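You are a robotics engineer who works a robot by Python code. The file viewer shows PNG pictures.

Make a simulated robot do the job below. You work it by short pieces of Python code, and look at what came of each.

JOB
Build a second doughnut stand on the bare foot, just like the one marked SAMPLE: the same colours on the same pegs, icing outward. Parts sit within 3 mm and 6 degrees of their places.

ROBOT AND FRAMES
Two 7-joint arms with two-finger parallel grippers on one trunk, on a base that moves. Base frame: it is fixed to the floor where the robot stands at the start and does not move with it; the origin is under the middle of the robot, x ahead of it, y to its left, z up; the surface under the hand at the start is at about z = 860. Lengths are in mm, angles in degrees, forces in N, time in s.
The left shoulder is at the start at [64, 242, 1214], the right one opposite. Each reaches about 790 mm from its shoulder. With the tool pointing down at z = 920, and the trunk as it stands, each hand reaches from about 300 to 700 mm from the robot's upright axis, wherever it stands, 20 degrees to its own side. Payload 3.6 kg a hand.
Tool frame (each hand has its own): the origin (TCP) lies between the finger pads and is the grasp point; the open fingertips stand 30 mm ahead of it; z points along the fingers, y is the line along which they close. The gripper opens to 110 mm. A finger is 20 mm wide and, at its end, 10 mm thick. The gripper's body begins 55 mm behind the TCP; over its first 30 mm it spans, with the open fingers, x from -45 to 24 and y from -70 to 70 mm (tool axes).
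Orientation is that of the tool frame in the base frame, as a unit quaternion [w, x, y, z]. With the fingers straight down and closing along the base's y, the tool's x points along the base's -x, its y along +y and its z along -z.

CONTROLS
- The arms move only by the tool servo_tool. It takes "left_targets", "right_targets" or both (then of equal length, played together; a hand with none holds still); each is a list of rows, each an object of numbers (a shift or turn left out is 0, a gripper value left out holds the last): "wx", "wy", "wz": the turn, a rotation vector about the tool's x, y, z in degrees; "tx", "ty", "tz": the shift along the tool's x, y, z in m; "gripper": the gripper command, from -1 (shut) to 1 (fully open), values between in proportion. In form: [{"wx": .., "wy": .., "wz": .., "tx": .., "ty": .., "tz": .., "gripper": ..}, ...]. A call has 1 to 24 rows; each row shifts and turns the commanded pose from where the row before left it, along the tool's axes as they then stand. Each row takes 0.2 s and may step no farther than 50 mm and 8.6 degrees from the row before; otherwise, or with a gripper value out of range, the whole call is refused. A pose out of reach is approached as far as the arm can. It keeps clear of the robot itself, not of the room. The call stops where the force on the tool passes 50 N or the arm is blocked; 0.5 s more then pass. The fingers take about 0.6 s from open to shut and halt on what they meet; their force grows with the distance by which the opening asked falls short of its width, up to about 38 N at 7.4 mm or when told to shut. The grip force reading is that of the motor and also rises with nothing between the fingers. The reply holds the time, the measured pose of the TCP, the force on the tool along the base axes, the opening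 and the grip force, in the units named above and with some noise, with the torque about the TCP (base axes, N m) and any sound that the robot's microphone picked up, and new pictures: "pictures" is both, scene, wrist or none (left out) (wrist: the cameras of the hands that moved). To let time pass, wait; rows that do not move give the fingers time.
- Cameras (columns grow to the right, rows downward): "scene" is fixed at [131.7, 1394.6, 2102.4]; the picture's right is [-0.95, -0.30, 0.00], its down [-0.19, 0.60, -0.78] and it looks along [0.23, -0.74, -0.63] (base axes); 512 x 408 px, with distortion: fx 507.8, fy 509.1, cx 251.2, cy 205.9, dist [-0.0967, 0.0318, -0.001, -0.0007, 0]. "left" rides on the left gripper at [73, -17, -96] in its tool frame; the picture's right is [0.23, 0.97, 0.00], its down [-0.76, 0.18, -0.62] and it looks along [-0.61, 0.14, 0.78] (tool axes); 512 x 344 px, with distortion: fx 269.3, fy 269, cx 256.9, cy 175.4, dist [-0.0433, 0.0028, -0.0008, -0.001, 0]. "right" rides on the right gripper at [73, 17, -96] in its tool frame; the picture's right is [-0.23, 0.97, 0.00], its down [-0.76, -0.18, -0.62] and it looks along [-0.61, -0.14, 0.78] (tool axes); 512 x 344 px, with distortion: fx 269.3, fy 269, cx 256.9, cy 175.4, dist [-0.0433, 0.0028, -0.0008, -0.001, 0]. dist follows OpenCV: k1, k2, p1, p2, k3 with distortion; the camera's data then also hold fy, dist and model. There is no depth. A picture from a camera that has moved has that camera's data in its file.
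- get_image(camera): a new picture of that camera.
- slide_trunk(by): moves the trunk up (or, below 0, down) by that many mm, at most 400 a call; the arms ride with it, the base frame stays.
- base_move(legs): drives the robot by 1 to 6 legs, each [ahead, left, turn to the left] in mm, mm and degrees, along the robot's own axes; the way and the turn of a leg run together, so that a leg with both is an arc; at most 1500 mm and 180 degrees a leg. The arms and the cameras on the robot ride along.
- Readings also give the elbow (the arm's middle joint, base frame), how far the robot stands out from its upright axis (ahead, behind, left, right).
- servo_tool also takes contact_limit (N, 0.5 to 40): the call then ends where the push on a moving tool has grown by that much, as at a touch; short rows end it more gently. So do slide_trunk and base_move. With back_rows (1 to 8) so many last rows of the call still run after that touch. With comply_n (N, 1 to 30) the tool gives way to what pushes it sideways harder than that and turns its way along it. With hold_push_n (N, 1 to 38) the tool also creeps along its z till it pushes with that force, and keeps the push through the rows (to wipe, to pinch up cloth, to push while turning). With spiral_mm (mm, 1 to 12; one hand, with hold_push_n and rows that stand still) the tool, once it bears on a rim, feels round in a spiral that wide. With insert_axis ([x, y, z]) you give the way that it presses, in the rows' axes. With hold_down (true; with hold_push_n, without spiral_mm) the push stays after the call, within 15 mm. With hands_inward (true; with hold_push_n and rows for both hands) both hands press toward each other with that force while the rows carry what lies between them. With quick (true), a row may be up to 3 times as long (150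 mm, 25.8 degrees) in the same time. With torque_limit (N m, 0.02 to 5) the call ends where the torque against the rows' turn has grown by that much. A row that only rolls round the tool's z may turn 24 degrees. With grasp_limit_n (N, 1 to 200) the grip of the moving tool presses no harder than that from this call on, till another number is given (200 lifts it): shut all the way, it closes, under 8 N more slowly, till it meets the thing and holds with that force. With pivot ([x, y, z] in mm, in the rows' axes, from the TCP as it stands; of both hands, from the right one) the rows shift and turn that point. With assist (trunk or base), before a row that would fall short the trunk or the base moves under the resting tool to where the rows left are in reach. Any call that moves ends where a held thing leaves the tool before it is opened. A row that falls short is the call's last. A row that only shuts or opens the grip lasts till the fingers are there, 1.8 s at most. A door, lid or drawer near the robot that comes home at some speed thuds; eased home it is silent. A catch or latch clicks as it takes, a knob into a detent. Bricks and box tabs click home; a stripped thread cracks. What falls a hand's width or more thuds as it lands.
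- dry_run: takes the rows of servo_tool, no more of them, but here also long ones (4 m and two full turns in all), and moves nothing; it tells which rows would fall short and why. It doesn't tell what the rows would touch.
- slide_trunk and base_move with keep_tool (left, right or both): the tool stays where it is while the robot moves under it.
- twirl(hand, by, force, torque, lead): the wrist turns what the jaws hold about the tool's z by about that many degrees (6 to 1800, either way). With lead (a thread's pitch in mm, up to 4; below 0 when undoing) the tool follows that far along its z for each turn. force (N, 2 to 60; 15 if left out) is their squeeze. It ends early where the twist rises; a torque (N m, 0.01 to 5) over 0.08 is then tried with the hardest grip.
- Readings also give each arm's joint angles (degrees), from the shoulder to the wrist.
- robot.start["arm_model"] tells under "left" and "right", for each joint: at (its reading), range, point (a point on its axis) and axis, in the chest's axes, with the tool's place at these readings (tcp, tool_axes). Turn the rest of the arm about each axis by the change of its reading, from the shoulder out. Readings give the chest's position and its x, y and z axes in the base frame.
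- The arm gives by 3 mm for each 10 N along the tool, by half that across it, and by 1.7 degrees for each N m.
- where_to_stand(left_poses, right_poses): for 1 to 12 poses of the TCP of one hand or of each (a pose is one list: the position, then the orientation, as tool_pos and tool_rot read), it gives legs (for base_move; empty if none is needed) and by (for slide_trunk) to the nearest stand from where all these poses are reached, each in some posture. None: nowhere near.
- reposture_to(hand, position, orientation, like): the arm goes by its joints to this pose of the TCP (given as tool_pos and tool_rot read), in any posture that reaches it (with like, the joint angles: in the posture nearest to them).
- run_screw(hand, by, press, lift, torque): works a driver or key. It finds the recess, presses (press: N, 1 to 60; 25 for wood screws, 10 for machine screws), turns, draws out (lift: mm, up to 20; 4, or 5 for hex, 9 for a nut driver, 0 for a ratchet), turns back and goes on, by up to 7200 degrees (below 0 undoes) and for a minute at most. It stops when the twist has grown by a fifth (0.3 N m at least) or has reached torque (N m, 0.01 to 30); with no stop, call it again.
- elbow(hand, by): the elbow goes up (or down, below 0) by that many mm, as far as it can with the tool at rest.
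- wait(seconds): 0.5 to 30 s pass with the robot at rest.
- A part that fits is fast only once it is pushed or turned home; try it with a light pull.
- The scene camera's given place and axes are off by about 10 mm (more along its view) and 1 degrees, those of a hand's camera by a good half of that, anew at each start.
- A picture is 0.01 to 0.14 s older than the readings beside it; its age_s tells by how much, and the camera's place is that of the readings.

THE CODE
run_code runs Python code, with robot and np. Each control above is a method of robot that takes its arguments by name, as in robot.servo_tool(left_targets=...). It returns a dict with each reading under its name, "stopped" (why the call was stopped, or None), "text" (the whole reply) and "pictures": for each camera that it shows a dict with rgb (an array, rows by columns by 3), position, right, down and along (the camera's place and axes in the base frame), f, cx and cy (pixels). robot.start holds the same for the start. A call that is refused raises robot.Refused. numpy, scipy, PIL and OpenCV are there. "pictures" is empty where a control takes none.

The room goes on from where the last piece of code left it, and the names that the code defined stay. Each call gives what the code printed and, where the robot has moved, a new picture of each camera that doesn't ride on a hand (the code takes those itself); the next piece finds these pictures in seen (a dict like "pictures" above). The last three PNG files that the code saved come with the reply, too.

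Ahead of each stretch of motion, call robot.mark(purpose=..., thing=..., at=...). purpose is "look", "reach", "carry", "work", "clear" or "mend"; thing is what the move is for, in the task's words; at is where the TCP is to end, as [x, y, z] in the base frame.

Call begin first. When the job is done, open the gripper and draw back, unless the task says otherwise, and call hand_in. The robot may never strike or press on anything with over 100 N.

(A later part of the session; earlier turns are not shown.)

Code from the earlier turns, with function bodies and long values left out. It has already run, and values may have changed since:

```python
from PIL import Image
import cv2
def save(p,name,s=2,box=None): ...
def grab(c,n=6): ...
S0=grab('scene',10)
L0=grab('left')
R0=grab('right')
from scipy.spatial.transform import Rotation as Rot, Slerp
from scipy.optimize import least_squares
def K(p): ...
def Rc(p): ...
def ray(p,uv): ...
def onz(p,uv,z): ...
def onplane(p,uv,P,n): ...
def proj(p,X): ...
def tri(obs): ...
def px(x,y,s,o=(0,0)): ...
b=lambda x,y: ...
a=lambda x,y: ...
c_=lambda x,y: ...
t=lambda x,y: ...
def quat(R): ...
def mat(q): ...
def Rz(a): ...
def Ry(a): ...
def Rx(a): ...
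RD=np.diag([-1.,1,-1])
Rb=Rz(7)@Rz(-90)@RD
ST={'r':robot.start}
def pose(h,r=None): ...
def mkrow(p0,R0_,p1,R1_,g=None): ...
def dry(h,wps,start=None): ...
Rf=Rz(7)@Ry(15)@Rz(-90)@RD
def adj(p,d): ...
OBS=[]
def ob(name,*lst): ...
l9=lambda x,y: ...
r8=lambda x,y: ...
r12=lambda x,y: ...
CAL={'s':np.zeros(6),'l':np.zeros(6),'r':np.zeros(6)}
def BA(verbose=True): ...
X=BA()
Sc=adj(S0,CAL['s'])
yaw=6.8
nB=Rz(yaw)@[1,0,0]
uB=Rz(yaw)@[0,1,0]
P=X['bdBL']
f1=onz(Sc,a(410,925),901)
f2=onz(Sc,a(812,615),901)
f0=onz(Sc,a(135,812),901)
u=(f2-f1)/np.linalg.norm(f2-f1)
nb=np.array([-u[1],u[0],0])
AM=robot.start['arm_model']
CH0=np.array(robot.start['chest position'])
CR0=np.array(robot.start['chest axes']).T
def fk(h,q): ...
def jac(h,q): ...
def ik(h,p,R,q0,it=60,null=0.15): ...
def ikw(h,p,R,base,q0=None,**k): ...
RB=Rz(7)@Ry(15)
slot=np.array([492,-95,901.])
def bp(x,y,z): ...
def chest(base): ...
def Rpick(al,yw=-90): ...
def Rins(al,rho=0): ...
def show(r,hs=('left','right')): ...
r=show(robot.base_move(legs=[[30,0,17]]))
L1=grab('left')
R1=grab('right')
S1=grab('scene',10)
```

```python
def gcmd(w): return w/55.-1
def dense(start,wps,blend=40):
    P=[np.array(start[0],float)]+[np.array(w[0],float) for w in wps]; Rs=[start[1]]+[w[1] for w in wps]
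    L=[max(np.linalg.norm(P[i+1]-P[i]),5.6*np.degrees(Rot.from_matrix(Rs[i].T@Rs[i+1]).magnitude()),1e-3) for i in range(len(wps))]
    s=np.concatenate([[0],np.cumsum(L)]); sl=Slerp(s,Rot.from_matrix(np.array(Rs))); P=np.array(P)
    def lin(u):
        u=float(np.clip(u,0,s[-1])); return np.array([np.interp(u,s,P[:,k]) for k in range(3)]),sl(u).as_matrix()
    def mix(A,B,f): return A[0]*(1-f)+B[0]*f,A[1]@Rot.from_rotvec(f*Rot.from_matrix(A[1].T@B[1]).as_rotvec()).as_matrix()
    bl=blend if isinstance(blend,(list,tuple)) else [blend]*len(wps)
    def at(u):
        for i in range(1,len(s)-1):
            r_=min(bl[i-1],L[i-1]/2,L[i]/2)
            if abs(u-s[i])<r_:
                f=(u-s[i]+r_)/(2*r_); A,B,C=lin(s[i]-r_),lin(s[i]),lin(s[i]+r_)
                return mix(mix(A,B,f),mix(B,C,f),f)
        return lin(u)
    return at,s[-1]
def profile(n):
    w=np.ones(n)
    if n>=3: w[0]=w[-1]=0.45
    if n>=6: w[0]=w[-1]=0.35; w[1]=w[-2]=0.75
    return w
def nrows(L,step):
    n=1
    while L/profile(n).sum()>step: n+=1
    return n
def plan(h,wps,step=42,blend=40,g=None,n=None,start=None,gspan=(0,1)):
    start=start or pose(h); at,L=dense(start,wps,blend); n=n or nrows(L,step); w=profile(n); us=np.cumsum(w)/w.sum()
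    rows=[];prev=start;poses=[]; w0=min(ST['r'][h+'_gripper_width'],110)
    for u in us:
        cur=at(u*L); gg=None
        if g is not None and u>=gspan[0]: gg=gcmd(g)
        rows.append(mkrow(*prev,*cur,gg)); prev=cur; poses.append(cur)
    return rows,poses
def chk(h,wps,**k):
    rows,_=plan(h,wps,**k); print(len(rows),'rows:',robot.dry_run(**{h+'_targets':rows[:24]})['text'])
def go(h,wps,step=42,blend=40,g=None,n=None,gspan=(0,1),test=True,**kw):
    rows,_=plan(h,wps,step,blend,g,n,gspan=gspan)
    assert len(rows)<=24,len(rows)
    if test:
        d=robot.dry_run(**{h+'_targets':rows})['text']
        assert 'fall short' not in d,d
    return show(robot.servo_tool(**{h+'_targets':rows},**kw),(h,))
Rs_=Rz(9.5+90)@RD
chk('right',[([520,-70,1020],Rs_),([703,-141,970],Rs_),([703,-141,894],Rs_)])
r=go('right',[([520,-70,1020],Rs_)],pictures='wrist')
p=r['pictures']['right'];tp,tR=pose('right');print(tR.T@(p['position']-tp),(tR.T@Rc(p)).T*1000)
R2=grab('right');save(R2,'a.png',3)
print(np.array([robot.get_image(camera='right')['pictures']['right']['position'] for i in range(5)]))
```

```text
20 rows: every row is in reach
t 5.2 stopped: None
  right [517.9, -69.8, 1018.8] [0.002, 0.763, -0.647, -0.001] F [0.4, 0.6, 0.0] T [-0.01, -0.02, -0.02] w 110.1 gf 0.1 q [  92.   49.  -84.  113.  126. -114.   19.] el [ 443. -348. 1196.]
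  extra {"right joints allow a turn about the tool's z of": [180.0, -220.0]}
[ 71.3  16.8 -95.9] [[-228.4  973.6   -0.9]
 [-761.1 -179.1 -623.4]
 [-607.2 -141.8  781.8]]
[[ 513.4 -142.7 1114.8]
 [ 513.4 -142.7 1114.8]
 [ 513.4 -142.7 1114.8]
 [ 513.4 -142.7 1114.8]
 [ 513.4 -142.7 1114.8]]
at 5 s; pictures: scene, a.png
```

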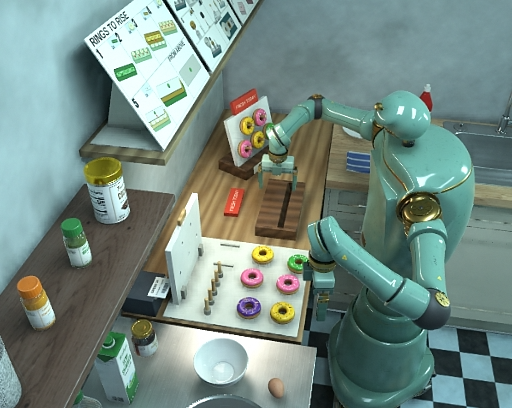

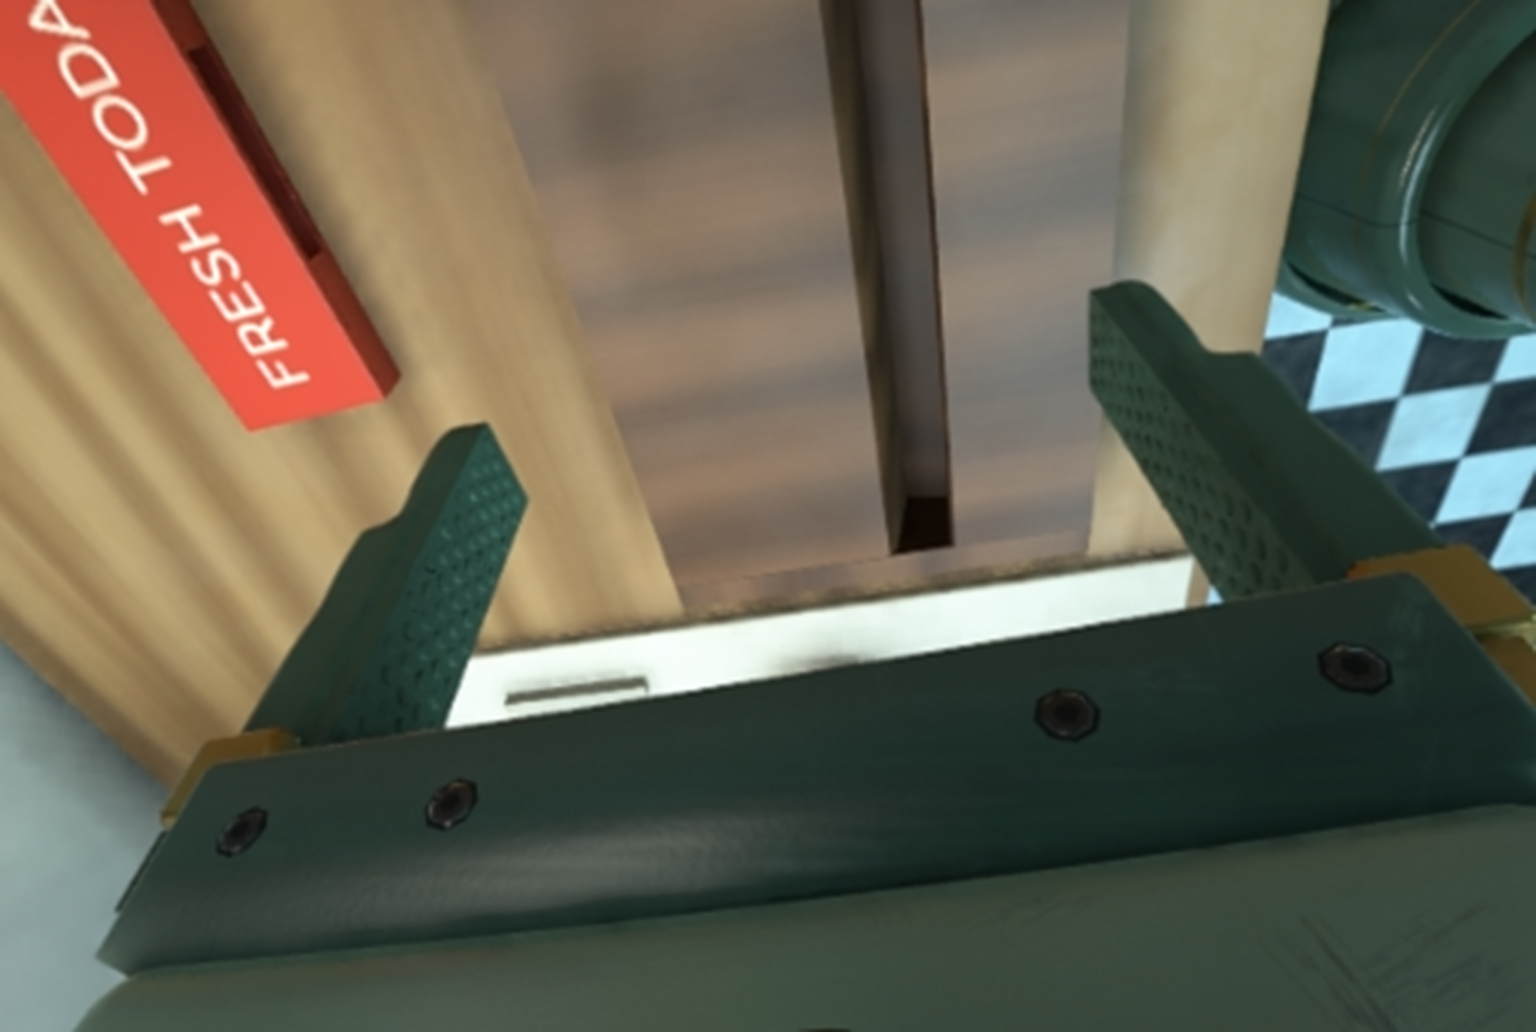

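```python
from scipy.ndimage import map_coordinates, gaussian_filter
ang=np.radians(13.2); tl=np.arcsin(0.6235)
def camtool(h):
    s_=-1 if h=='left' else 1
    rad=np.array([np.cos(ang),s_*np.sin(ang),0]); al=-np.sin(tl)*rad+[0,0,np.cos(tl)]; ri=np.array([-rad[1],rad[0],0]); dn=np.cross(al,ri)
    return np.array([72.8,s_*17.07,-96]),np.array([ri,dn,al]).T
def tcp_of(h,p):
    c,C=camtool(h); U,_,Vt=np.linalg.svd(Rc(p)); R=U@Vt@C.T; return np.array(p['position'])-R@c,R
def rpose(h,r=None):
    r=r or ST['r']; return np.array(r[h+'_tool_pos'],float),mat(r[h+'_tool_rot'])
def pose(h,r=None): return tcp_of(h,robot.get_image(camera=h)['pictures'][h])
for h,p in (('left',L0),('left',L1),('right',R0),('right',R1),('right',R2)): print(h,tcp_of(h,p)[0],tcp_of(h,p)[1][:,2]*1000)
def edgepts(p,A,B,rng=2.5,n=None,trim=0.08):
    im=gaussian_filter(p['rgb'].astype(float),(0.6,0.6,0)); A=np.array(A,float);B=np.array(B,float)
    # follow the distorted image of the straight line
    oa,da=ray(p,A);_,db=ray(p,B); L=np.linalg.norm(B-A); n=n or int(np.clip(L/4,3,16)); out=[]
    d=(B-A)/L; nn=np.array([-d[1],d[0]]); ts=np.arange(-rng-2,rng+2.01,0.1)
    for f in np.linspace(max(trim,2.5/L),1-max(trim,2.5/L),n):
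        c=proj(p,oa+100*(da*(1-f)+db*f)); prof=0
        for k in (-1,0,1):
            q=c+k*d+ts[:,None]*nn; prof=prof+np.stack([map_coordinates(im[...,ch],[q[:,1],q[:,0]],order=1,mode='nearest') for ch in range(3)],1)
        g=np.linalg.norm(gaussian_filter(prof,(5,0),order=(1,0)),axis=1); m=np.abs(ts)<=rng; i=np.argmax(g*m)
        w=np.clip(g-0.5*g[i],0,None)*(np.abs(ts-ts[i])<1.8); out.append(c+nn*(w@ts)/w.sum())
    return np.array(out)
LINES=[]
def ln(cam,p,name,A,B,f=t,**k):
    pts=edgepts(p,f(*A),f(*B),**k); LINES.append((name,cam,p,pts,np.array([Rc(p).T@ray(p,q)[1] for q in pts]))); return pts
PAR=dict(fx=492.,fy=-95.,fyaw=6.8,ffront=-58.,fback=88.,fhl=152.,ftop=901.,shw=10.,shl=141.,zt=860.,
         sx=694.,sy=-87.,syaw=9.5,shh=27.,sl=78.,st=18.,mx=350.,my=92.,myaw=6.8,mw=380.,md=420.,mz=1.5)
PRI=dict(zt=(860,1.0),mz=(1.5,1.))
def model(P):
    M={}; F=lambda x,y,z:np.array([P['fx'],P['fy'],0])+Rz(P['fyaw'])@np.array([x,y,z])
    for a_,x in (('F',P['ffront']),('B',P['fback'])):
        for b_,y in (('L',1),('R',-1)):
            M['f'+a_+b_]=F(x,y*P['fhl'],P['ftop']); M['f'+a_+b_+'0']=F(x,y*P['fhl'],P['zt'])
            sg=-1 if a_=='F' else 1
            M['o'+a_+b_]=F(sg*P['shw'],y*P['shl'],P['ftop'])
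            M['s'+a_+b_]=np.array([P['sx'],P['sy'],P['zt']+P['st']])+Rz(P['syaw'])@np.array([sg*P['shh'],y*P['sl'],0]); M['s'+a_+b_+'0']=M['s'+a_+b_]-[0,0,P['st']]
            M['mat'+a_+b_]=np.array([P['mx'],P['my'],P['zt']+P['mz']])+Rz(P['myaw'])@np.array([(sg>0)*P['md'],(y>0)*P['mw'],0])
    for fn in EXTRA: fn(P,M)
    return M
EXTRA=[]
def BA2(verbose=True):
    M0=model(PAR); names=[n for n in dict.fromkeys(o[0] for o in OBS) if sum(o[0]==n for o in OBS)>1 and n not in M0]
    O=[o for o in OBS if o[0] in names or o[0] in M0]; keys=list(PAR); nk=len(keys)
    X0=[tri([(adj(o[2],CAL[o[1]]),o[3]) for o in O if o[0]==n])[0] for n in names]
    def f(x,rep=False):
        C={'s':x[:6],'l':x[6:12],'r':x[12:18]}; P=dict(zip(keys,x[18:18+nk])); X=model(P); X.update(zip(names,x[18+nk:].reshape(-1,3))); res=[]; cache={}; out=[]
        def cam_(cam,p):
            if id(p) not in cache: cache[id(p)]=adj(p,C[cam])
            return cache[id(p)]
        for n,cam,p,uv in O:
            e=proj(cam_(cam,p),X[n])-uv; res+=list(e/0.5)
            if rep and np.linalg.norm(e)>0.7: out.append('%s/%s %s'%(n,cam,e))
        for n,cam,p,pts,ds in LINES:
            q=cam_(cam,p); A,B=n.split('-'); nn=Rc(q).T@np.cross(X[A]-q['position'],X[B]-q['position']); nn/=np.linalg.norm(nn[:2])
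            e=ds@nn/ds[:,2]*p['f']; res+=list(e/(0.15*np.sqrt(len(e))+0.1))
            if rep and (abs(e.mean())>0.3 or e.std()>0.3): out.append('%s/%s %.2f~%.2f'%(n,cam,e.mean(),e.std()))
        res+=list(C['s']/[8,8,15,.8,.8,.8])+list(C['l']/[4,4,6,.45,.45,.45])+list(C['r']/[4,4,6,.45,.45,.45])
        for k,(v,s) in PRI.items(): res.append((P[k]-v)/s)
        return (X,P,out) if rep else np.array(res)
    s=least_squares(f,np.concatenate([CAL['s'],CAL['l'],CAL['r'],[PAR[k] for k in keys],np.ravel(X0)]),loss='soft_l1',f_scale=1.5,x_scale='jac',max_nfev=25)
    x=s.x; CAL.update(s=x[:6],l=x[6:12],r=x[12:18]); X,P,out=f(x,True); PAR.update(P)
    sd=np.sqrt(np.diag(np.linalg.pinv(s.jac.T@s.jac)))
    if verbose:
        with np.printoptions(precision=2):
            for i,k in enumerate('slr'): print(k,CAL[k],'+-',sd[6*i:6*i+6])
        print(', '.join('%s %.2f(%.2f)'%(k,PAR[k],sd[18+i]) for i,k in enumerate(keys))); print('; '.join('%s %s'%(n,X[n]) for n in names)); print('BAD',out)
    return X
for n,A,B in [('fFR-fFL',(5,264),(627,222)),('fFR-fBR',(5,264),(158,507)),('fBR-fBL',(158,507),(400,499)),('fBR-fBL',(530,492),(667,486)),('fFR0-fFL0',(65,233),(638,195)),('fFL0-fBL0',(638,195),(674,440)),
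  ('oFR-oFL',(125,351),(617,324)),('oBR-oBL',(104,389),(623,363)),('oFL-oBL',(617,324),(623,363)),('oFR-oBR',(80,353),(103,389)),('matFR-matFL',(726,58),(880,50)),('matFR-matFL',(1000,46),(1530,33)),('matFR-matBR',(726,58),(767,670)),
  ('sBR-sBL',(485,634),(572,627)),('sFR0-sFL0',(510,560),(555,556))]: ln('r',R1,n,A,B)
for n,A,B in [('fFR-fFL',(357,430),(897,233)),('fFR-fBR',(357,430),(405,492)),('fBR-fBL',(502,609),(963,481)),('fFL-fBL',(899,236),(963,481)),('fFR0-fFL0',(392,386),(889,205)),('oFR-oFL',(520,459),(900,334)),('oBR-oBL',(530,489),(910,370)),('oFL-oBL',(900,334),(911,370)),
  ('matFR-matBR',(961,44),(1068,620)),('sFR-sFL',(641,651),(848,590)),('sBR-sBL',(690,689),(872,639)),('sFR-sBR',(641,651),(671,691))]: ln('r',R0,n,A,B)
for n,A,B in [('fFR-fFL',(1130,5),(1114,275)),('fFR-fFL',(1102,420),(1088,552)),('fBR-fBL',(560,270),(684,612)),('oBR-oBL',(819,5),(890,554)),('oFR-oFL',(921,5),(954,546)),('oFL-oBL',(895,554),(954,546)),
  ('sFR-sFL',(152,5),(383,400)),('sBR-sBL',(3,98),(249,432)),('sFL-sBL',(249,432),(383,400)),('sFR0-sFL0',(185,5),(401,376)),('matFR-matBR',(480,656),(1190,556))]: ln('r',R2,n,A,B)
for n,A,B in [('fBR-fBL',(474,113),(361,492)),('fFR-fBR',(474,113),(762,143)),('fFL0-fBL0',(361,564),(688,604)),('oBR-oBL',(627,143),(541,495)),('oFR-oFL',(665,147),(588,500)),('oFL-oBL',(541,495),(588,500)),('matFR-matBR',(5,584),(330,625)),('matFR-matBR',(500,647),(790,686)),
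  ('sBR-sBL',(168,183),(113,380)),('sFR-sBR',(168,183),(277,192)),('sFL0-sBL0',(113,406),(223,416))]: ln('s',S1,n,A,B,f=c_,rng=1.5)
ln('s',S0,'matFL-matBL',(105,1087),(1050,1237),f=b,rng=1.5)
ln('l',L0,'matFL-matBL',(876,5),(765,680));ln('l',L0,'matBR-matBL',(697,675),(765,680))
ln('l',L1,'matFL-matBL',(581,160),(437,685));ln('l',L1,'matFR-matFL',(225,3),(581,160));ln('l',L0,'matFR-matBR',(3,135),(158,505))
ob('peg0',('r',R1,t(1056,600)),('l',L1,t(53,558)));ob('peg1',('r',R1,t(1122,597)));ob('peg2',('r',R1,t(1188,594)));ob('peg4',('l',L1,t(358,648)))
OBS[:]=[o for o in OBS if not o[0].startswith(('d','sg','rail','f'))]
import time; t0=time.time(); X=BA2(); print(time.time()-t0)
save(R2,'a.png',16,(280,150,335,195)); im=np.array(Image.open('a.png')).astype(float); Image.fromarray((255*(im/255)**0.55).astype(np.uint8)).save('a.png')
save(R1,'b.png',14,(115,130,190,200));save(R1,'c.png',14,(350,85,425,155))
```

```text
left [ 365.8  437.2 1149. ] [   -1.8    -0.4 -1000. ]
left [ 247.2  531.6 1148.3] [   -2.1    -0.8 -1000. ]
right [ 349.3    4.5 1173.8] [    1.1    -0.4 -1000. ]
right [ 361.8  113.3 1173. ] [    0.1     1.1 -1000. ]
right [ 517.9  -68.3 1018.6] [   -5.     -1.8 -1000. ]
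s [ 0.55  0.22 -7.99  0.65 -0.79  0.03] +- [5.66 5.26 4.93 0.16 0.17 0.14]
l [ 3.27 -2.04 -4.15  0.06 -0.01 -0.18] +- [1.64 1.78 1.4  0.2  0.17 0.12]
r [-1.86  0.45 -9.14 -0.73  0.07  0.19] +- [0.61 0.86 1.   0.07 0.1  0.05]
fx 488.69(0.30), fy -95.84(0.47), fyaw 6.76(0.09), ffront -59.72(0.18), fback 91.51(0.25), fhl 153.30(0.32), ftop 903.91(1.10), shw 11.44(0.09), shl 141.21(0.37), zt 859.82(0.98), sx 697.46(0.53), sy -90.88(0.55), syaw 9.39(0.20), shh 28.02(0.16), sl 80.77(0.44), st 16.65(0.36), mx 346.24(0.36), my 90.37(0.34), myaw 6.77(0.09), mw 380.10(0.73), md 420.21(1.41), mz 5.73(0.57)
peg0 [609.4 302.5 929.9]; peg1 [604.5 342.2 930.1]; peg2 [599.9 382.3 930.3]; peg3 [595.2 422.2 930.6]; peg4 [590.9 462.3 930.3]; bdBL [688.5 463.1 868.4]
BAD ['fBR-fBL/r -0.32~0.05', 'fFL-fBL/r 0.13~0.73', 'sBR-sBL/r 0.57~0.77', 'fFR-fFL/r -0.30~1.01', 'sFR-sBR/s -0.46~0.58']
1.4887275695800781
at 5 s; pictures: a.png, b.png, c.png
```

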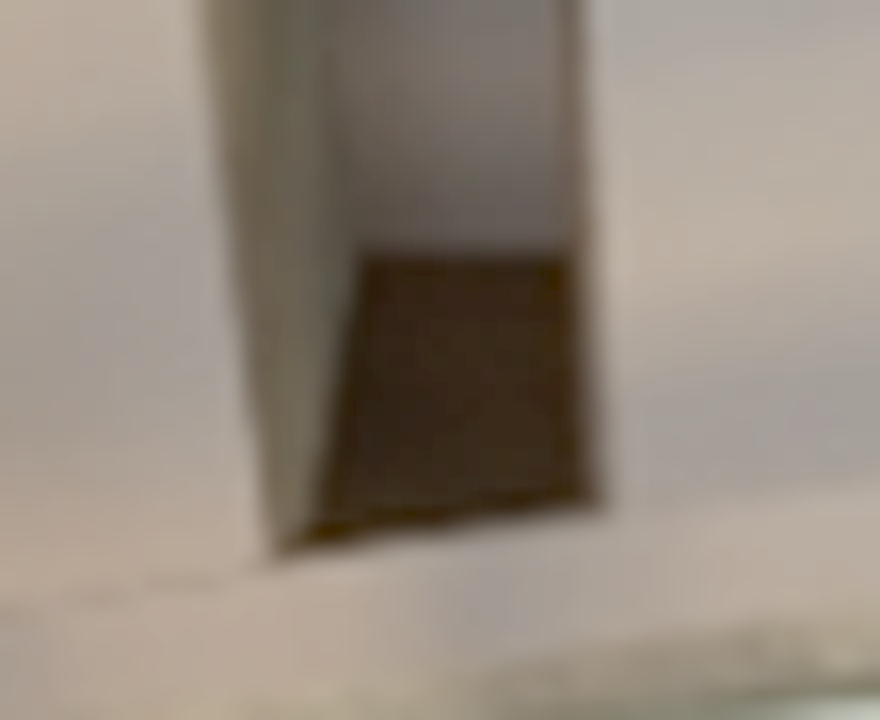

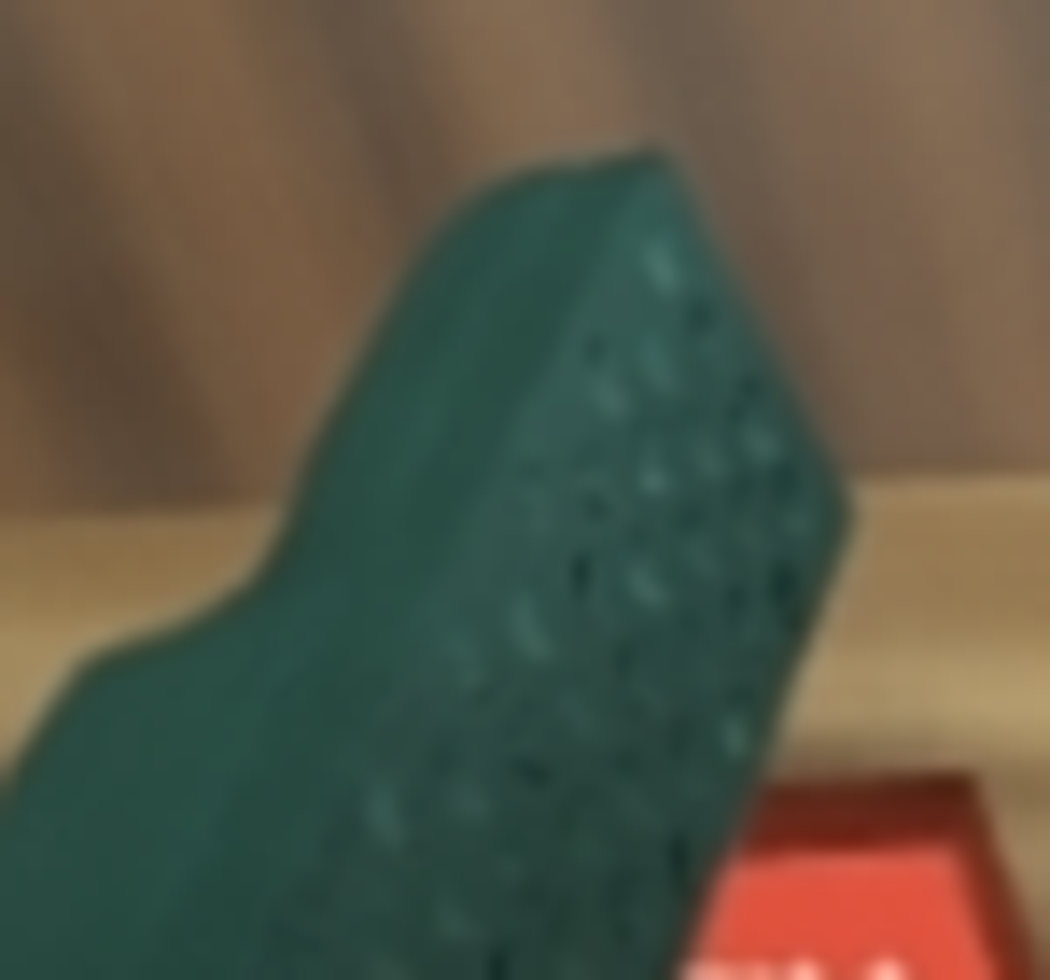

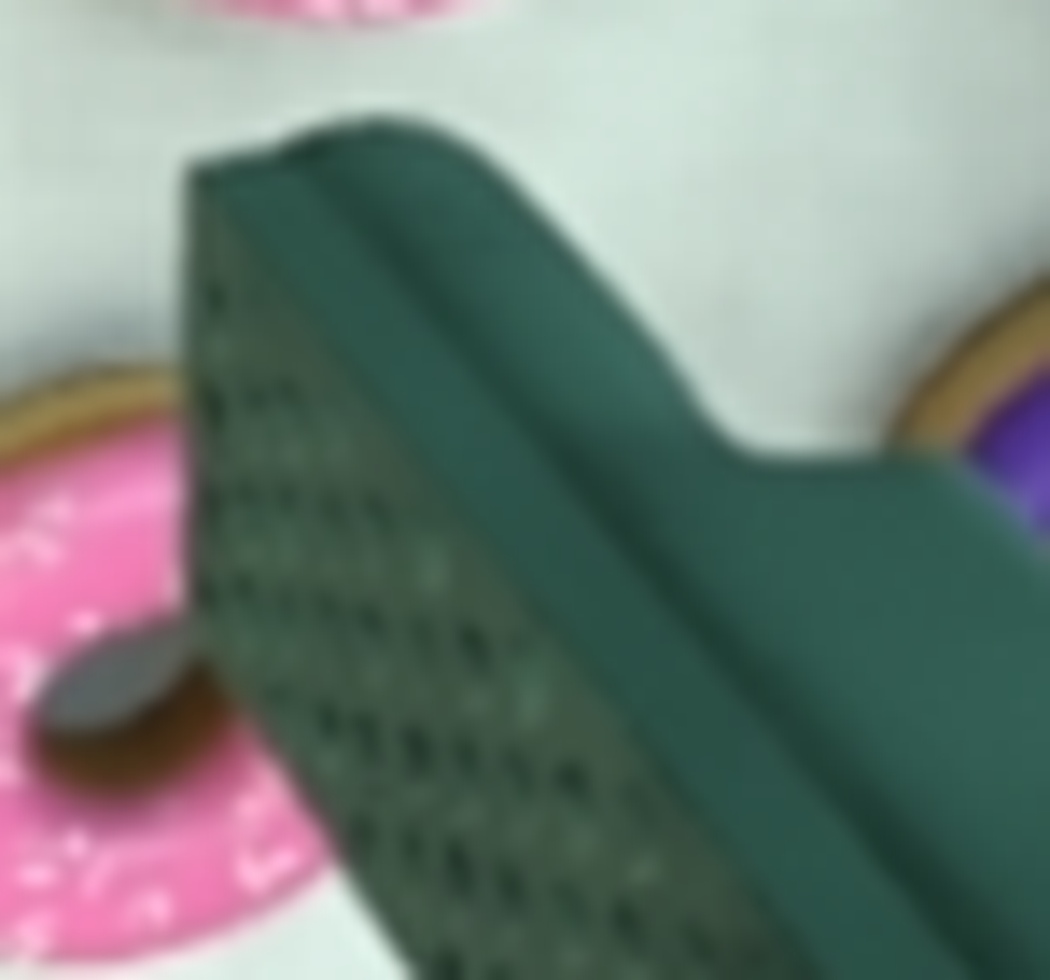

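```python
def toolcam(h,p):
    q=dict(p); c,C=camtool(h); q['position']=c; q['right'],q['down'],q['along']=C.T; q['fixed']=True; return q
TR=toolcam('right',R1); TL=toolcam('left',L1); TL0=toolcam('left',L0)
for T_,k in ((TR,'r'),(TL,'l')):
    print(k,(proj(adj(T_,CAL[k]),[[10,-55,30],[-10,-55,30],[10,55,30],[-10,55,30]])+.5)*3)
    print(k,(proj(T_,[[10,-55,30],[-10,-55,30],[10,55,30],[-10,55,30]])+.5)*3)
print((np.array([px(662,145,14,(115,130)),px(857,510,14,(115,130)),px(188,163,14,(350,85)),px(190,610,14,(350,85))])+.5)*3)
q=adj(R2,CAL['r']); uF=Rz(PAR['fyaw'])@[0,1,0]; nF=Rz(PAR['fyaw'])@[1,0,0]; F0=np.array([PAR['fx'],PAR['fy'],PAR['ftop']])
for uv in [(362,255),(572,255),(318,515),(280,557),(607,508)]:
    w=onplane(q,px(*uv,16,(280,150)),F0+140.5*uF,uF); print((w-F0)@nF,w[2])
save(L0,'b.png',14,(110,85,185,155));save(L0,'c.png',14,(325,130,400,200))
```

```text
r [[ 492.2  423.7]
 [ 534.3  503.3]
 [1074.   299.5]
 [1074.4  396.8]]
r [[ 466.8  429.9]
 [ 512.7  514.1]
 [1084.4  299.1]
 [1084.2  403. ]]
l [[ 450.3  317.8]
 [ 451.1  417.4]
 [1051.9  445.2]
 [1008.9  526.2]]
l [[ 459.1  298.8]
 [ 459.5  402.8]
 [1076.8  430. ]
 [1031.2  514.2]]
[[ 486.9  421.1]
 [ 528.6  499.3]
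 [1090.3  289.9]
 [1090.7  385.7]]
1.1274971591057672 872.7738941623847
-13.466649546933574 876.4507806011288
7.930932971117059 900.3764234759747
10.972862303061165 904.0495832847117
-10.996547236779852 903.918217683309
at 5 s; pictures: b.png, c.png
```

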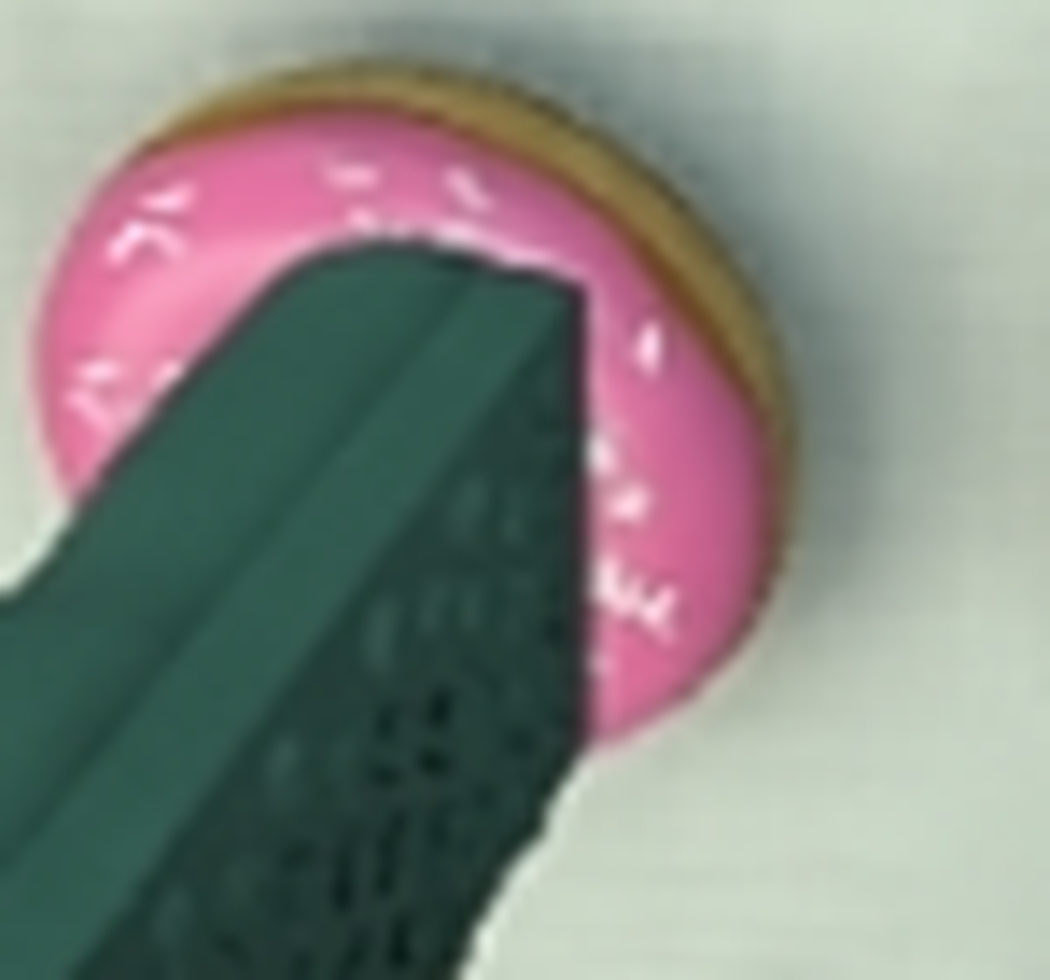

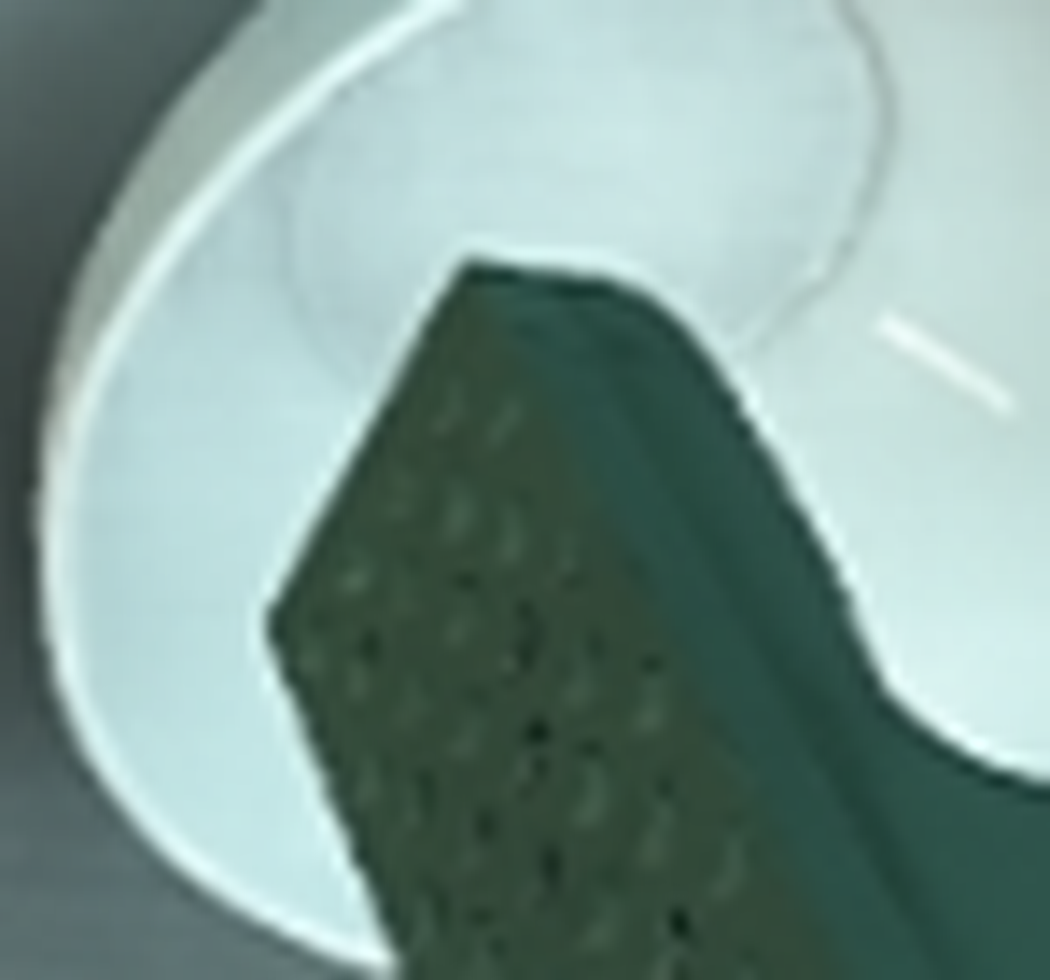

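```python
def ex_f(P,M):
    for nm,x,y in (('a',1,-1),('b',-1,-1),('c',1,1),('d',-1,1)): M['tip'+nm]=np.array([x*P['pw'],y*P['po'],P['pz']])
EXTRA.append(ex_f); PAR.update(pw=9.7,po=55.,pz=30.); PRI.update(pw=(10,0.5),po=(55.05,0.15),pz=(30,0.4),zt=(860,2.5),mz=(3,3))
for nm,uv in zip('abcd',[px(662,145,14,(115,130)),px(857,510,14,(115,130)),px(188,163,14,(350,85)),px(190,610,14,(350,85))]): ob('tip'+nm,('r',TR,uv))
for nm,uv in zip('abcd',[px(588,283,14,(110,85)),px(590,738,14,(110,85)),px(466,256,14,(325,130)),px(262,625,14,(325,130))]): ob('tip'+nm,('l',TL,uv))
def BA2(verbose=True):
    M0=model(PAR); names=[n for n in dict.fromkeys(o[0] for o in OBS) if sum(o[0]==n for o in OBS)>1 and n not in M0]
    O=[o for o in OBS if o[0] in names or o[0] in M0]; keys=list(PAR); nk=len(keys); nn_=3*len(names)
    ims={id(o[2]):o[2] for o in O+LINES if o[1]!='s' and not o[2].get('fixed')}; ids=list(ims)
    X0=[tri([(adj(o[2],CAL[o[1]]),o[3]) for o in O if o[0]==n])[0] for n in names]
    def f(x,rep=False):
        C={'s':x[:6],'l':x[6:12],'r':x[12:18]}; P=dict(zip(keys,x[18:18+nk])); X=model(P); X.update(zip(names,x[18+nk:18+nk+nn_].reshape(-1,3))); res=[]; cache={}; out=[]
        N=dict(zip(ids,x[18+nk+nn_:].reshape(-1,6)))
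        def cam_(cam,p):
            if id(p) not in cache:
                q=adj(p,C[cam]+N.get(id(p),0)); q['R']=Rc(q); cache[id(p)]=q
            return cache[id(p)]
        for n,cam,p,uv in O:
            e=proj(cam_(cam,p),X[n])-uv; res+=list(e/0.4)
            if rep and np.linalg.norm(e)>0.7: out.append('%s/%s %s'%(n,cam,e))
        for n,cam,p,pts,ds in LINES:
            q=cam_(cam,p); A,B=n.split('-'); u=X[A]-q['position'];v=X[B]-q['position']
            nn=q['R'].T@np.array([u[1]*v[2]-u[2]*v[1],u[2]*v[0]-u[0]*v[2],u[0]*v[1]-u[1]*v[0]]); nn/=np.hypot(nn[0],nn[1])
            e=ds@nn/ds[:,2]*p['f']; res+=list(e/(0.15*np.sqrt(len(e))+0.1))
            if rep and (abs(e.mean())>0.3 or e.std()>0.3): out.append('%s/%s %.2f~%.2f'%(n,cam,e.mean(),e.std()))
        res+=list(C['s']/[8,8,15,.8,.8,.8])+list(C['l']/[4,4,6,.45,.45,.45])+list(C['r']/[4,4,6,.45,.45,.45])
        for v in N.values(): res+=list(v/[.6,.6,.6,.08,.08,.08])
        for k,(v,s) in PRI.items(): res.append((P[k]-v)/s)
        return (X,P,out,N) if rep else np.array(res)
    s=least_squares(f,np.concatenate([CAL['s'],CAL['l'],CAL['r'],[PAR[k] for k in keys],np.ravel(X0)]+[ims[i].get('nu',np.zeros(6)) for i in ids]),loss='soft_l1',f_scale=1.5,x_scale='jac',max_nfev=15)
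    x=s.x; CAL.update(s=x[:6],l=x[6:12],r=x[12:18]); X,P,out,N=f(x,True); PAR.update(P)
    for i in ids: ims[i]['nu']=N[i]
    sd=np.sqrt(np.diag(np.linalg.pinv(s.jac.T@s.jac)))
    if verbose:
        with np.printoptions(precision=2):
            for i,k in enumerate('slr'): print(k,CAL[k],'+-',sd[6*i:6*i+6])
            print('nuis',np.array(list(N.values()))[-8:])
        print(', '.join('%s %.2f(%.2f)'%(k,PAR[k],sd[18+i]) for i,k in enumerate(keys))); print('; '.join('%s %s'%(n,X[n]) for n in names)); print('BAD',out)
    return X
def cal(p,k): return adj(p,CAL[k]+p.get('nu',0))
X=BA2()
sg=np.array([PAR['sx'],PAR['sy'],0])+Rz(PAR['syaw'])@[0,-52,0]; print(sg)
Rs_=Rz(PAR['syaw']+90)@RD
r=go('right',[(sg+[0,0,945],Rs_)],g=80)
R3=grab('right');save(R3,'a.png',3)
```

```text
s [-4.97 -2.59  3.55  0.5  -0.63  0.01] +- [5.81 5.14 4.93 0.16 0.18 0.14]
l [ 0.64 -2.09  0.2   0.08 -0.1  -0.02] +- [0.38 0.49 0.57 0.16 0.12 0.08]
r [-3.01  1.79 -3.53 -0.41  0.19  0.36] +- [0.33 0.39 0.58 0.1  0.1  0.08]
nuis [[ 0.35 -0.19 -0.01  0.02  0.03  0.01]
 [ 0.44  0.12  0.39  0.02  0.07  0.02]
 [-0.12  0.2  -0.73 -0.05 -0.03  0.03]
 [-0.38  0.11 -0.03 -0.01 -0.04 -0.02]
 [ 0.25 -0.32  0.06  0.02  0.01 -0.04]]
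fx 489.42(0.58), fy -94.31(0.75), fyaw 6.61(0.10), ffront -59.12(0.18), fback 90.34(0.26), fhl 151.73(0.39), ftop 902.16(0.87), shw 11.32(0.09), shl 139.91(0.42), zt 857.46(1.05), sx 696.16(0.96), sy -88.96(0.81), syaw 9.42(0.21), shh 27.71(0.16), sl 80.20(0.51), st 16.51(0.36), mx 348.35(0.55), my 90.70(0.57), myaw 6.63(0.09), mw 378.00(0.67), md 417.53(1.37), mz 6.12(0.57), pw 9.46(0.09), po 55.08(0.15), pz 29.96(0.40)
peg0 [610.2 300.9 928. ]; peg1 [605.6 340.4 928.3]; peg2 [601.  380.3 928.3]; peg3 [596.4 420.  928.3]; peg4 [592.1 459.9 928.6]; bdBL [689.3 460.5 866.3]
BAD ['fFL-fBL/r 0.14~0.75', 'oBR-oBL/r -0.33~0.18', 'sBR-sBL/r 0.50~0.73', 'fFR-fFL/r -0.29~1.01', 'sFR-sBR/s -0.35~0.58']
[ 704.7 -140.3    0. ]
t 7.3 stopped: None
  right [705.6, -140.9, 945.7] [-0.001, 0.763, -0.646, 0.001] F [0.3, -0.4, 0.4] T [-0.06, 0.01, -0.01] w 80.0 gf 0.0 q [  82.   38.  -75.   59.  111. -107.  -28.] el [ 458. -295. 1151.]
  extra {"right joints allow a turn about the tool's z of": [210.0, -140.0]}
at 7 s; pictures: scene, a.png
```

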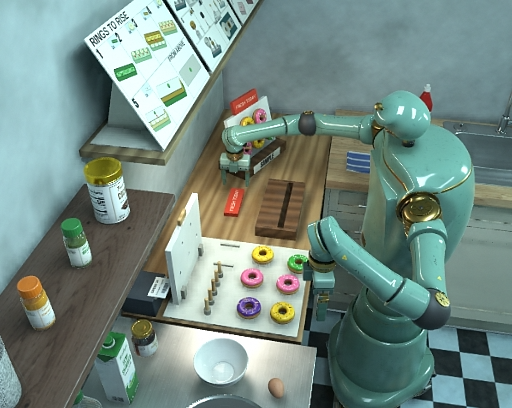

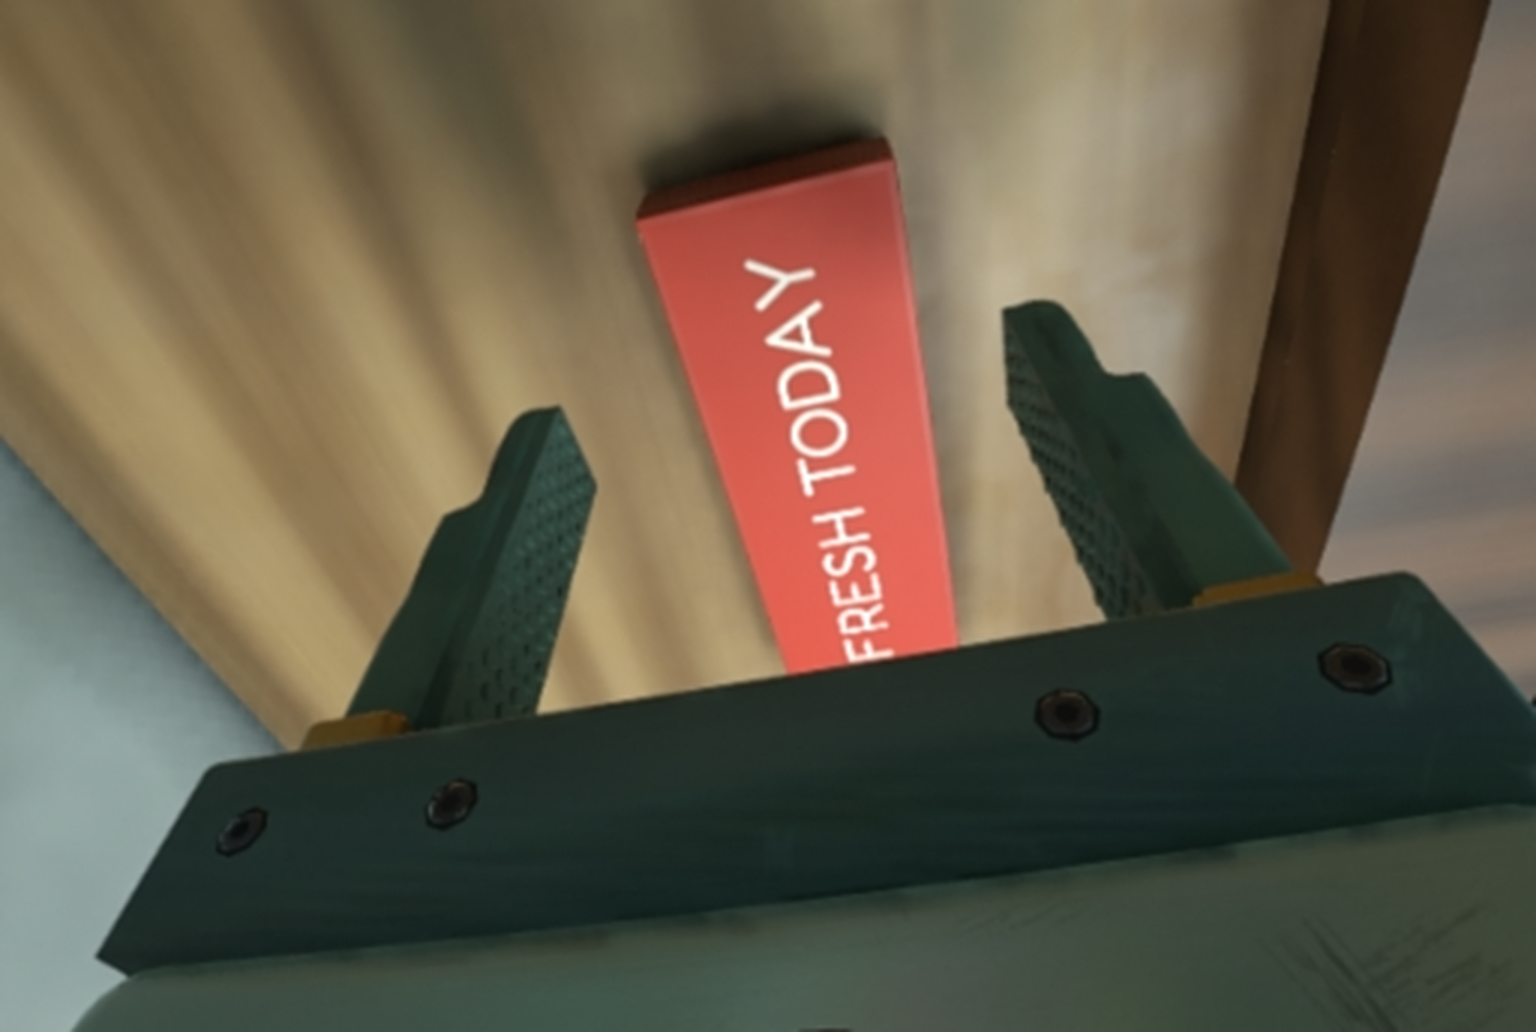

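```python
for n,A,B in [('sFR-sFL',(897,160),(958,645)),('sBR-sBL',(637,220),(787,672)),('sFR-sBR',(637,220),(896,157)),('sFR0-sBR0',(648,192),(887,136)),('fBR-fBL',(1491,5),(1320,570)),('fBR0-fBL0',(1330,5),(1236,480))]: ln('r',R3,n,A,B)
X=BA2()
print(pose('right')[0])
```

```text
s [-5.87 -1.47  5.43  0.52 -0.6  -0.  ] +- [5.78 5.02 4.61 0.15 0.17 0.13]
l [ 0.59 -2.02  0.18  0.11 -0.08 -0.02] +- [0.36 0.48 0.57 0.15 0.12 0.08]
r [-3.15  1.79 -3.59 -0.42  0.23  0.35] +- [0.28 0.37 0.58 0.09 0.09 0.07]
nuis [[ 0.34 -0.21  0.02  0.02  0.04  0.01]
 [ 0.44 -0.    0.51  0.04  0.08  0.01]
 [-0.08  0.13 -0.64 -0.03 -0.04  0.03]
 [-0.36  0.09 -0.06 -0.01 -0.04 -0.03]
 [ 0.27 -0.22  0.29  0.01  0.02 -0.03]
 [-0.12  0.04 -0.51 -0.02 -0.01 -0.01]]
fx 489.28(0.42), fy -93.93(0.57), fyaw 6.62(0.09), ffront -59.14(0.16), fback 90.27(0.21), fhl 151.63(0.30), ftop 902.13(0.73), shw 11.32(0.09), shl 139.79(0.33), zt 857.63(0.79), sx 695.46(0.54), sy -88.48(0.53), syaw 9.42(0.14), shh 27.42(0.12), sl 79.69(0.32), st 16.86(0.28), mx 348.19(0.50), my 90.91(0.52), myaw 6.64(0.08), mw 377.76(0.56), md 417.26(1.28), mz 6.04(0.48), pw 9.47(0.09), po 55.09(0.15), pz 29.96(0.40)
peg0 [609.9 301.  928.1]; peg1 [605.2 340.6 928.5]; peg2 [600.6 380.5 928.5]; peg3 [596.1 420.  928.4]; peg4 [591.8 459.9 928.6]; bdBL [688.8 460.5 866.5]
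BAD ['fFL-fBL/r 0.15~0.75', 'oBR-oBL/r -0.33~0.18', 'sBR-sBL/r 0.56~0.73', 'fFR-fFL/r -0.34~1.01', 'sFR-sBR/s -0.35~0.58', 'sFR0-sBR0/r 0.24~0.70']
[ 705.9 -140.5  945.2]
at 7 s; pictures: none, as the robot has not moved
```

```python
def go(h,wps,step=42,blend=40,g=None,n=None,gspan=(0,1),test=True,pre=(),post=(),**kw):
    rows,_=plan(h,wps,step,blend,g,n,gspan=gspan); rows=list(pre)+rows+list(post)
    assert len(rows)<=24,len(rows)
    if test:
        d=robot.dry_run(**{h+'_targets':rows})['text']
        assert 'fall short' not in d,d
    return show(robot.servo_tool(**{h+'_targets':rows},**kw),(h,))
sg=np.array([PAR['sx'],PAR['sy'],0])+Rz(PAR['syaw'])@[0,-52,0]
r=go('right',[(sg+[0,0,892.5],Rs_)],step=22,post=[{'gripper':-1}])
R4=grab('right');save(R4,'a.png',2); print(pose('right')[0])
```

```text
t 9.3 stopped: None
  right [703.3, -143.6, 893.5] [-0.001, 0.763, -0.646, 0.001] F [-0.2, -0.1, 0.0] T [0.02, -0.02, 0.0] w 0.0 gf 29.7 q [  76.   36.  -74.   55.  106. -100.  -33.] el [ 455. -285. 1125.]
  extra {"right joints allow a turn about the tool's z of": [210.0, -140.0]}
[ 703.7 -143.6  892.8]
at 9 s; pictures: scene, a.png
```

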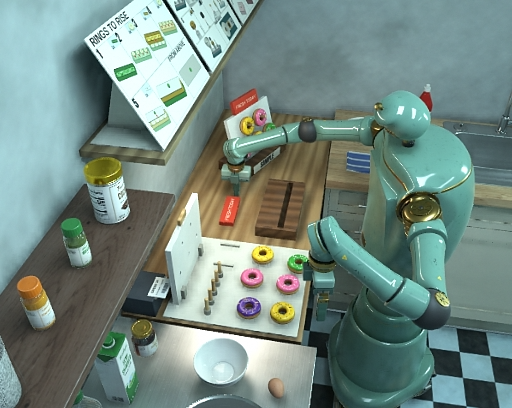

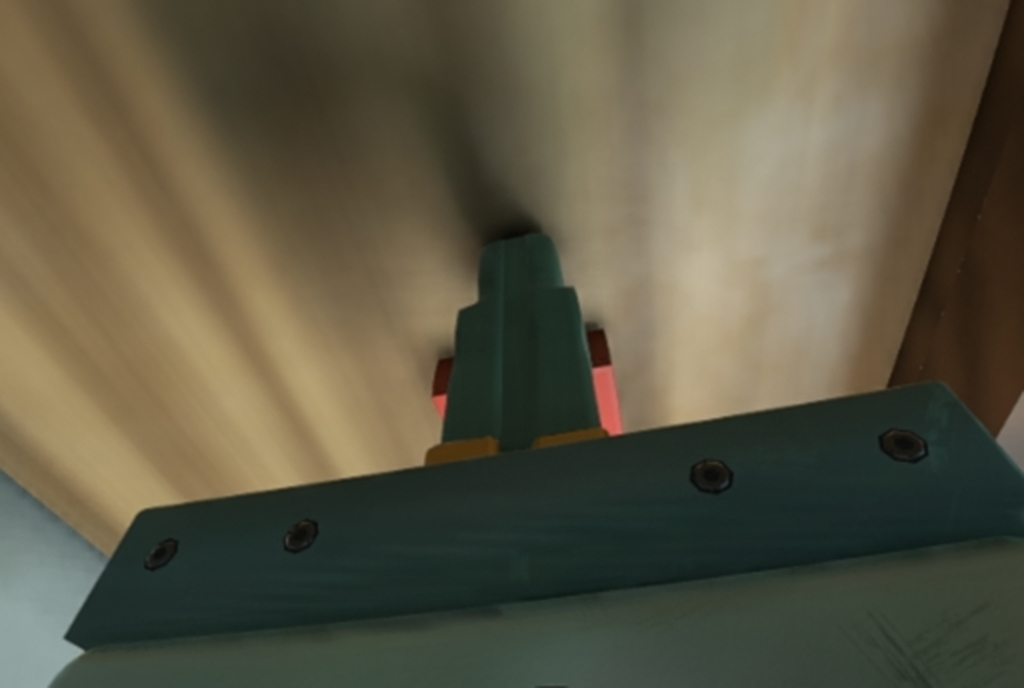

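```python
print(r['text'])
S2=grab('scene',10); save(S2,'a.png',10,(200,140,300,240)); save(R4,'b.png',8,(190,100,340,240))
q=cal(R4,'r')
for uv in [(438,358),(604,329)]: print(onz(q,px(*uv,2),858))
for uv in [(432,396),(611,364),(623,433)]: print(onz(q,px(*uv,2),874.5))
```

```text
time_s: 9.3
left_tool_pos: [246.6, 530.4, 1148.1]
left_tool_rot: [0.0, -0.151, 0.989, 0.0]
left_wrist_force: [0.4, -0.1, -0.4]
left_ft_torque: [-0.01, 0.01, 0.04]
left_gripper_width: 110.4
left_finger_force: 0.0
left_joint angles: [79.3, 82.7, -46.0, 113.1, 163.9, -153.9, 96.6]
left_elbow: [-11.4, 567.2, 1212.6]
right_tool_pos: [703.3, -143.6, 893.5]
right_tool_rot: [-0.001, 0.763, -0.646, 0.001]
right_wrist_force: [-0.2, -0.1, 0.0]
right_ft_torque: [0.02, -0.02, 0.0]
right_gripper_width: 0.0
right_finger_force: 29.7
right_joint angles: [76.5, 36.1, -74.5, 55.4, 105.5, -99.9, -33.4]
right_elbow: [455.4, -284.9, 1125.3]
right joints allow a turn about the tool's z of: [210.0, -140.0]
trunk travel left (down, up): [-329.0, 434.0]
robot x, y, heading: [30.1, 4.4, 17.6]
stands out: [658.0, 307.0, 615.0, 471.0]
chest position: [72.8, 17.8, 1216.4]
chest axes: [[0.947, 0.2964, -0.1237], [-0.2987, 0.9543, -0.0001], [0.118, 0.037, 0.9923]]
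[ 733.5 -109.6  858. ]
[ 680.  -117.5  858. ]
[ 733.7 -108.3  874.5]
[ 680.2 -117.2  874.5]
[675.  -87.4 874.5]
at 9 s; pictures: a.png, b.png
```

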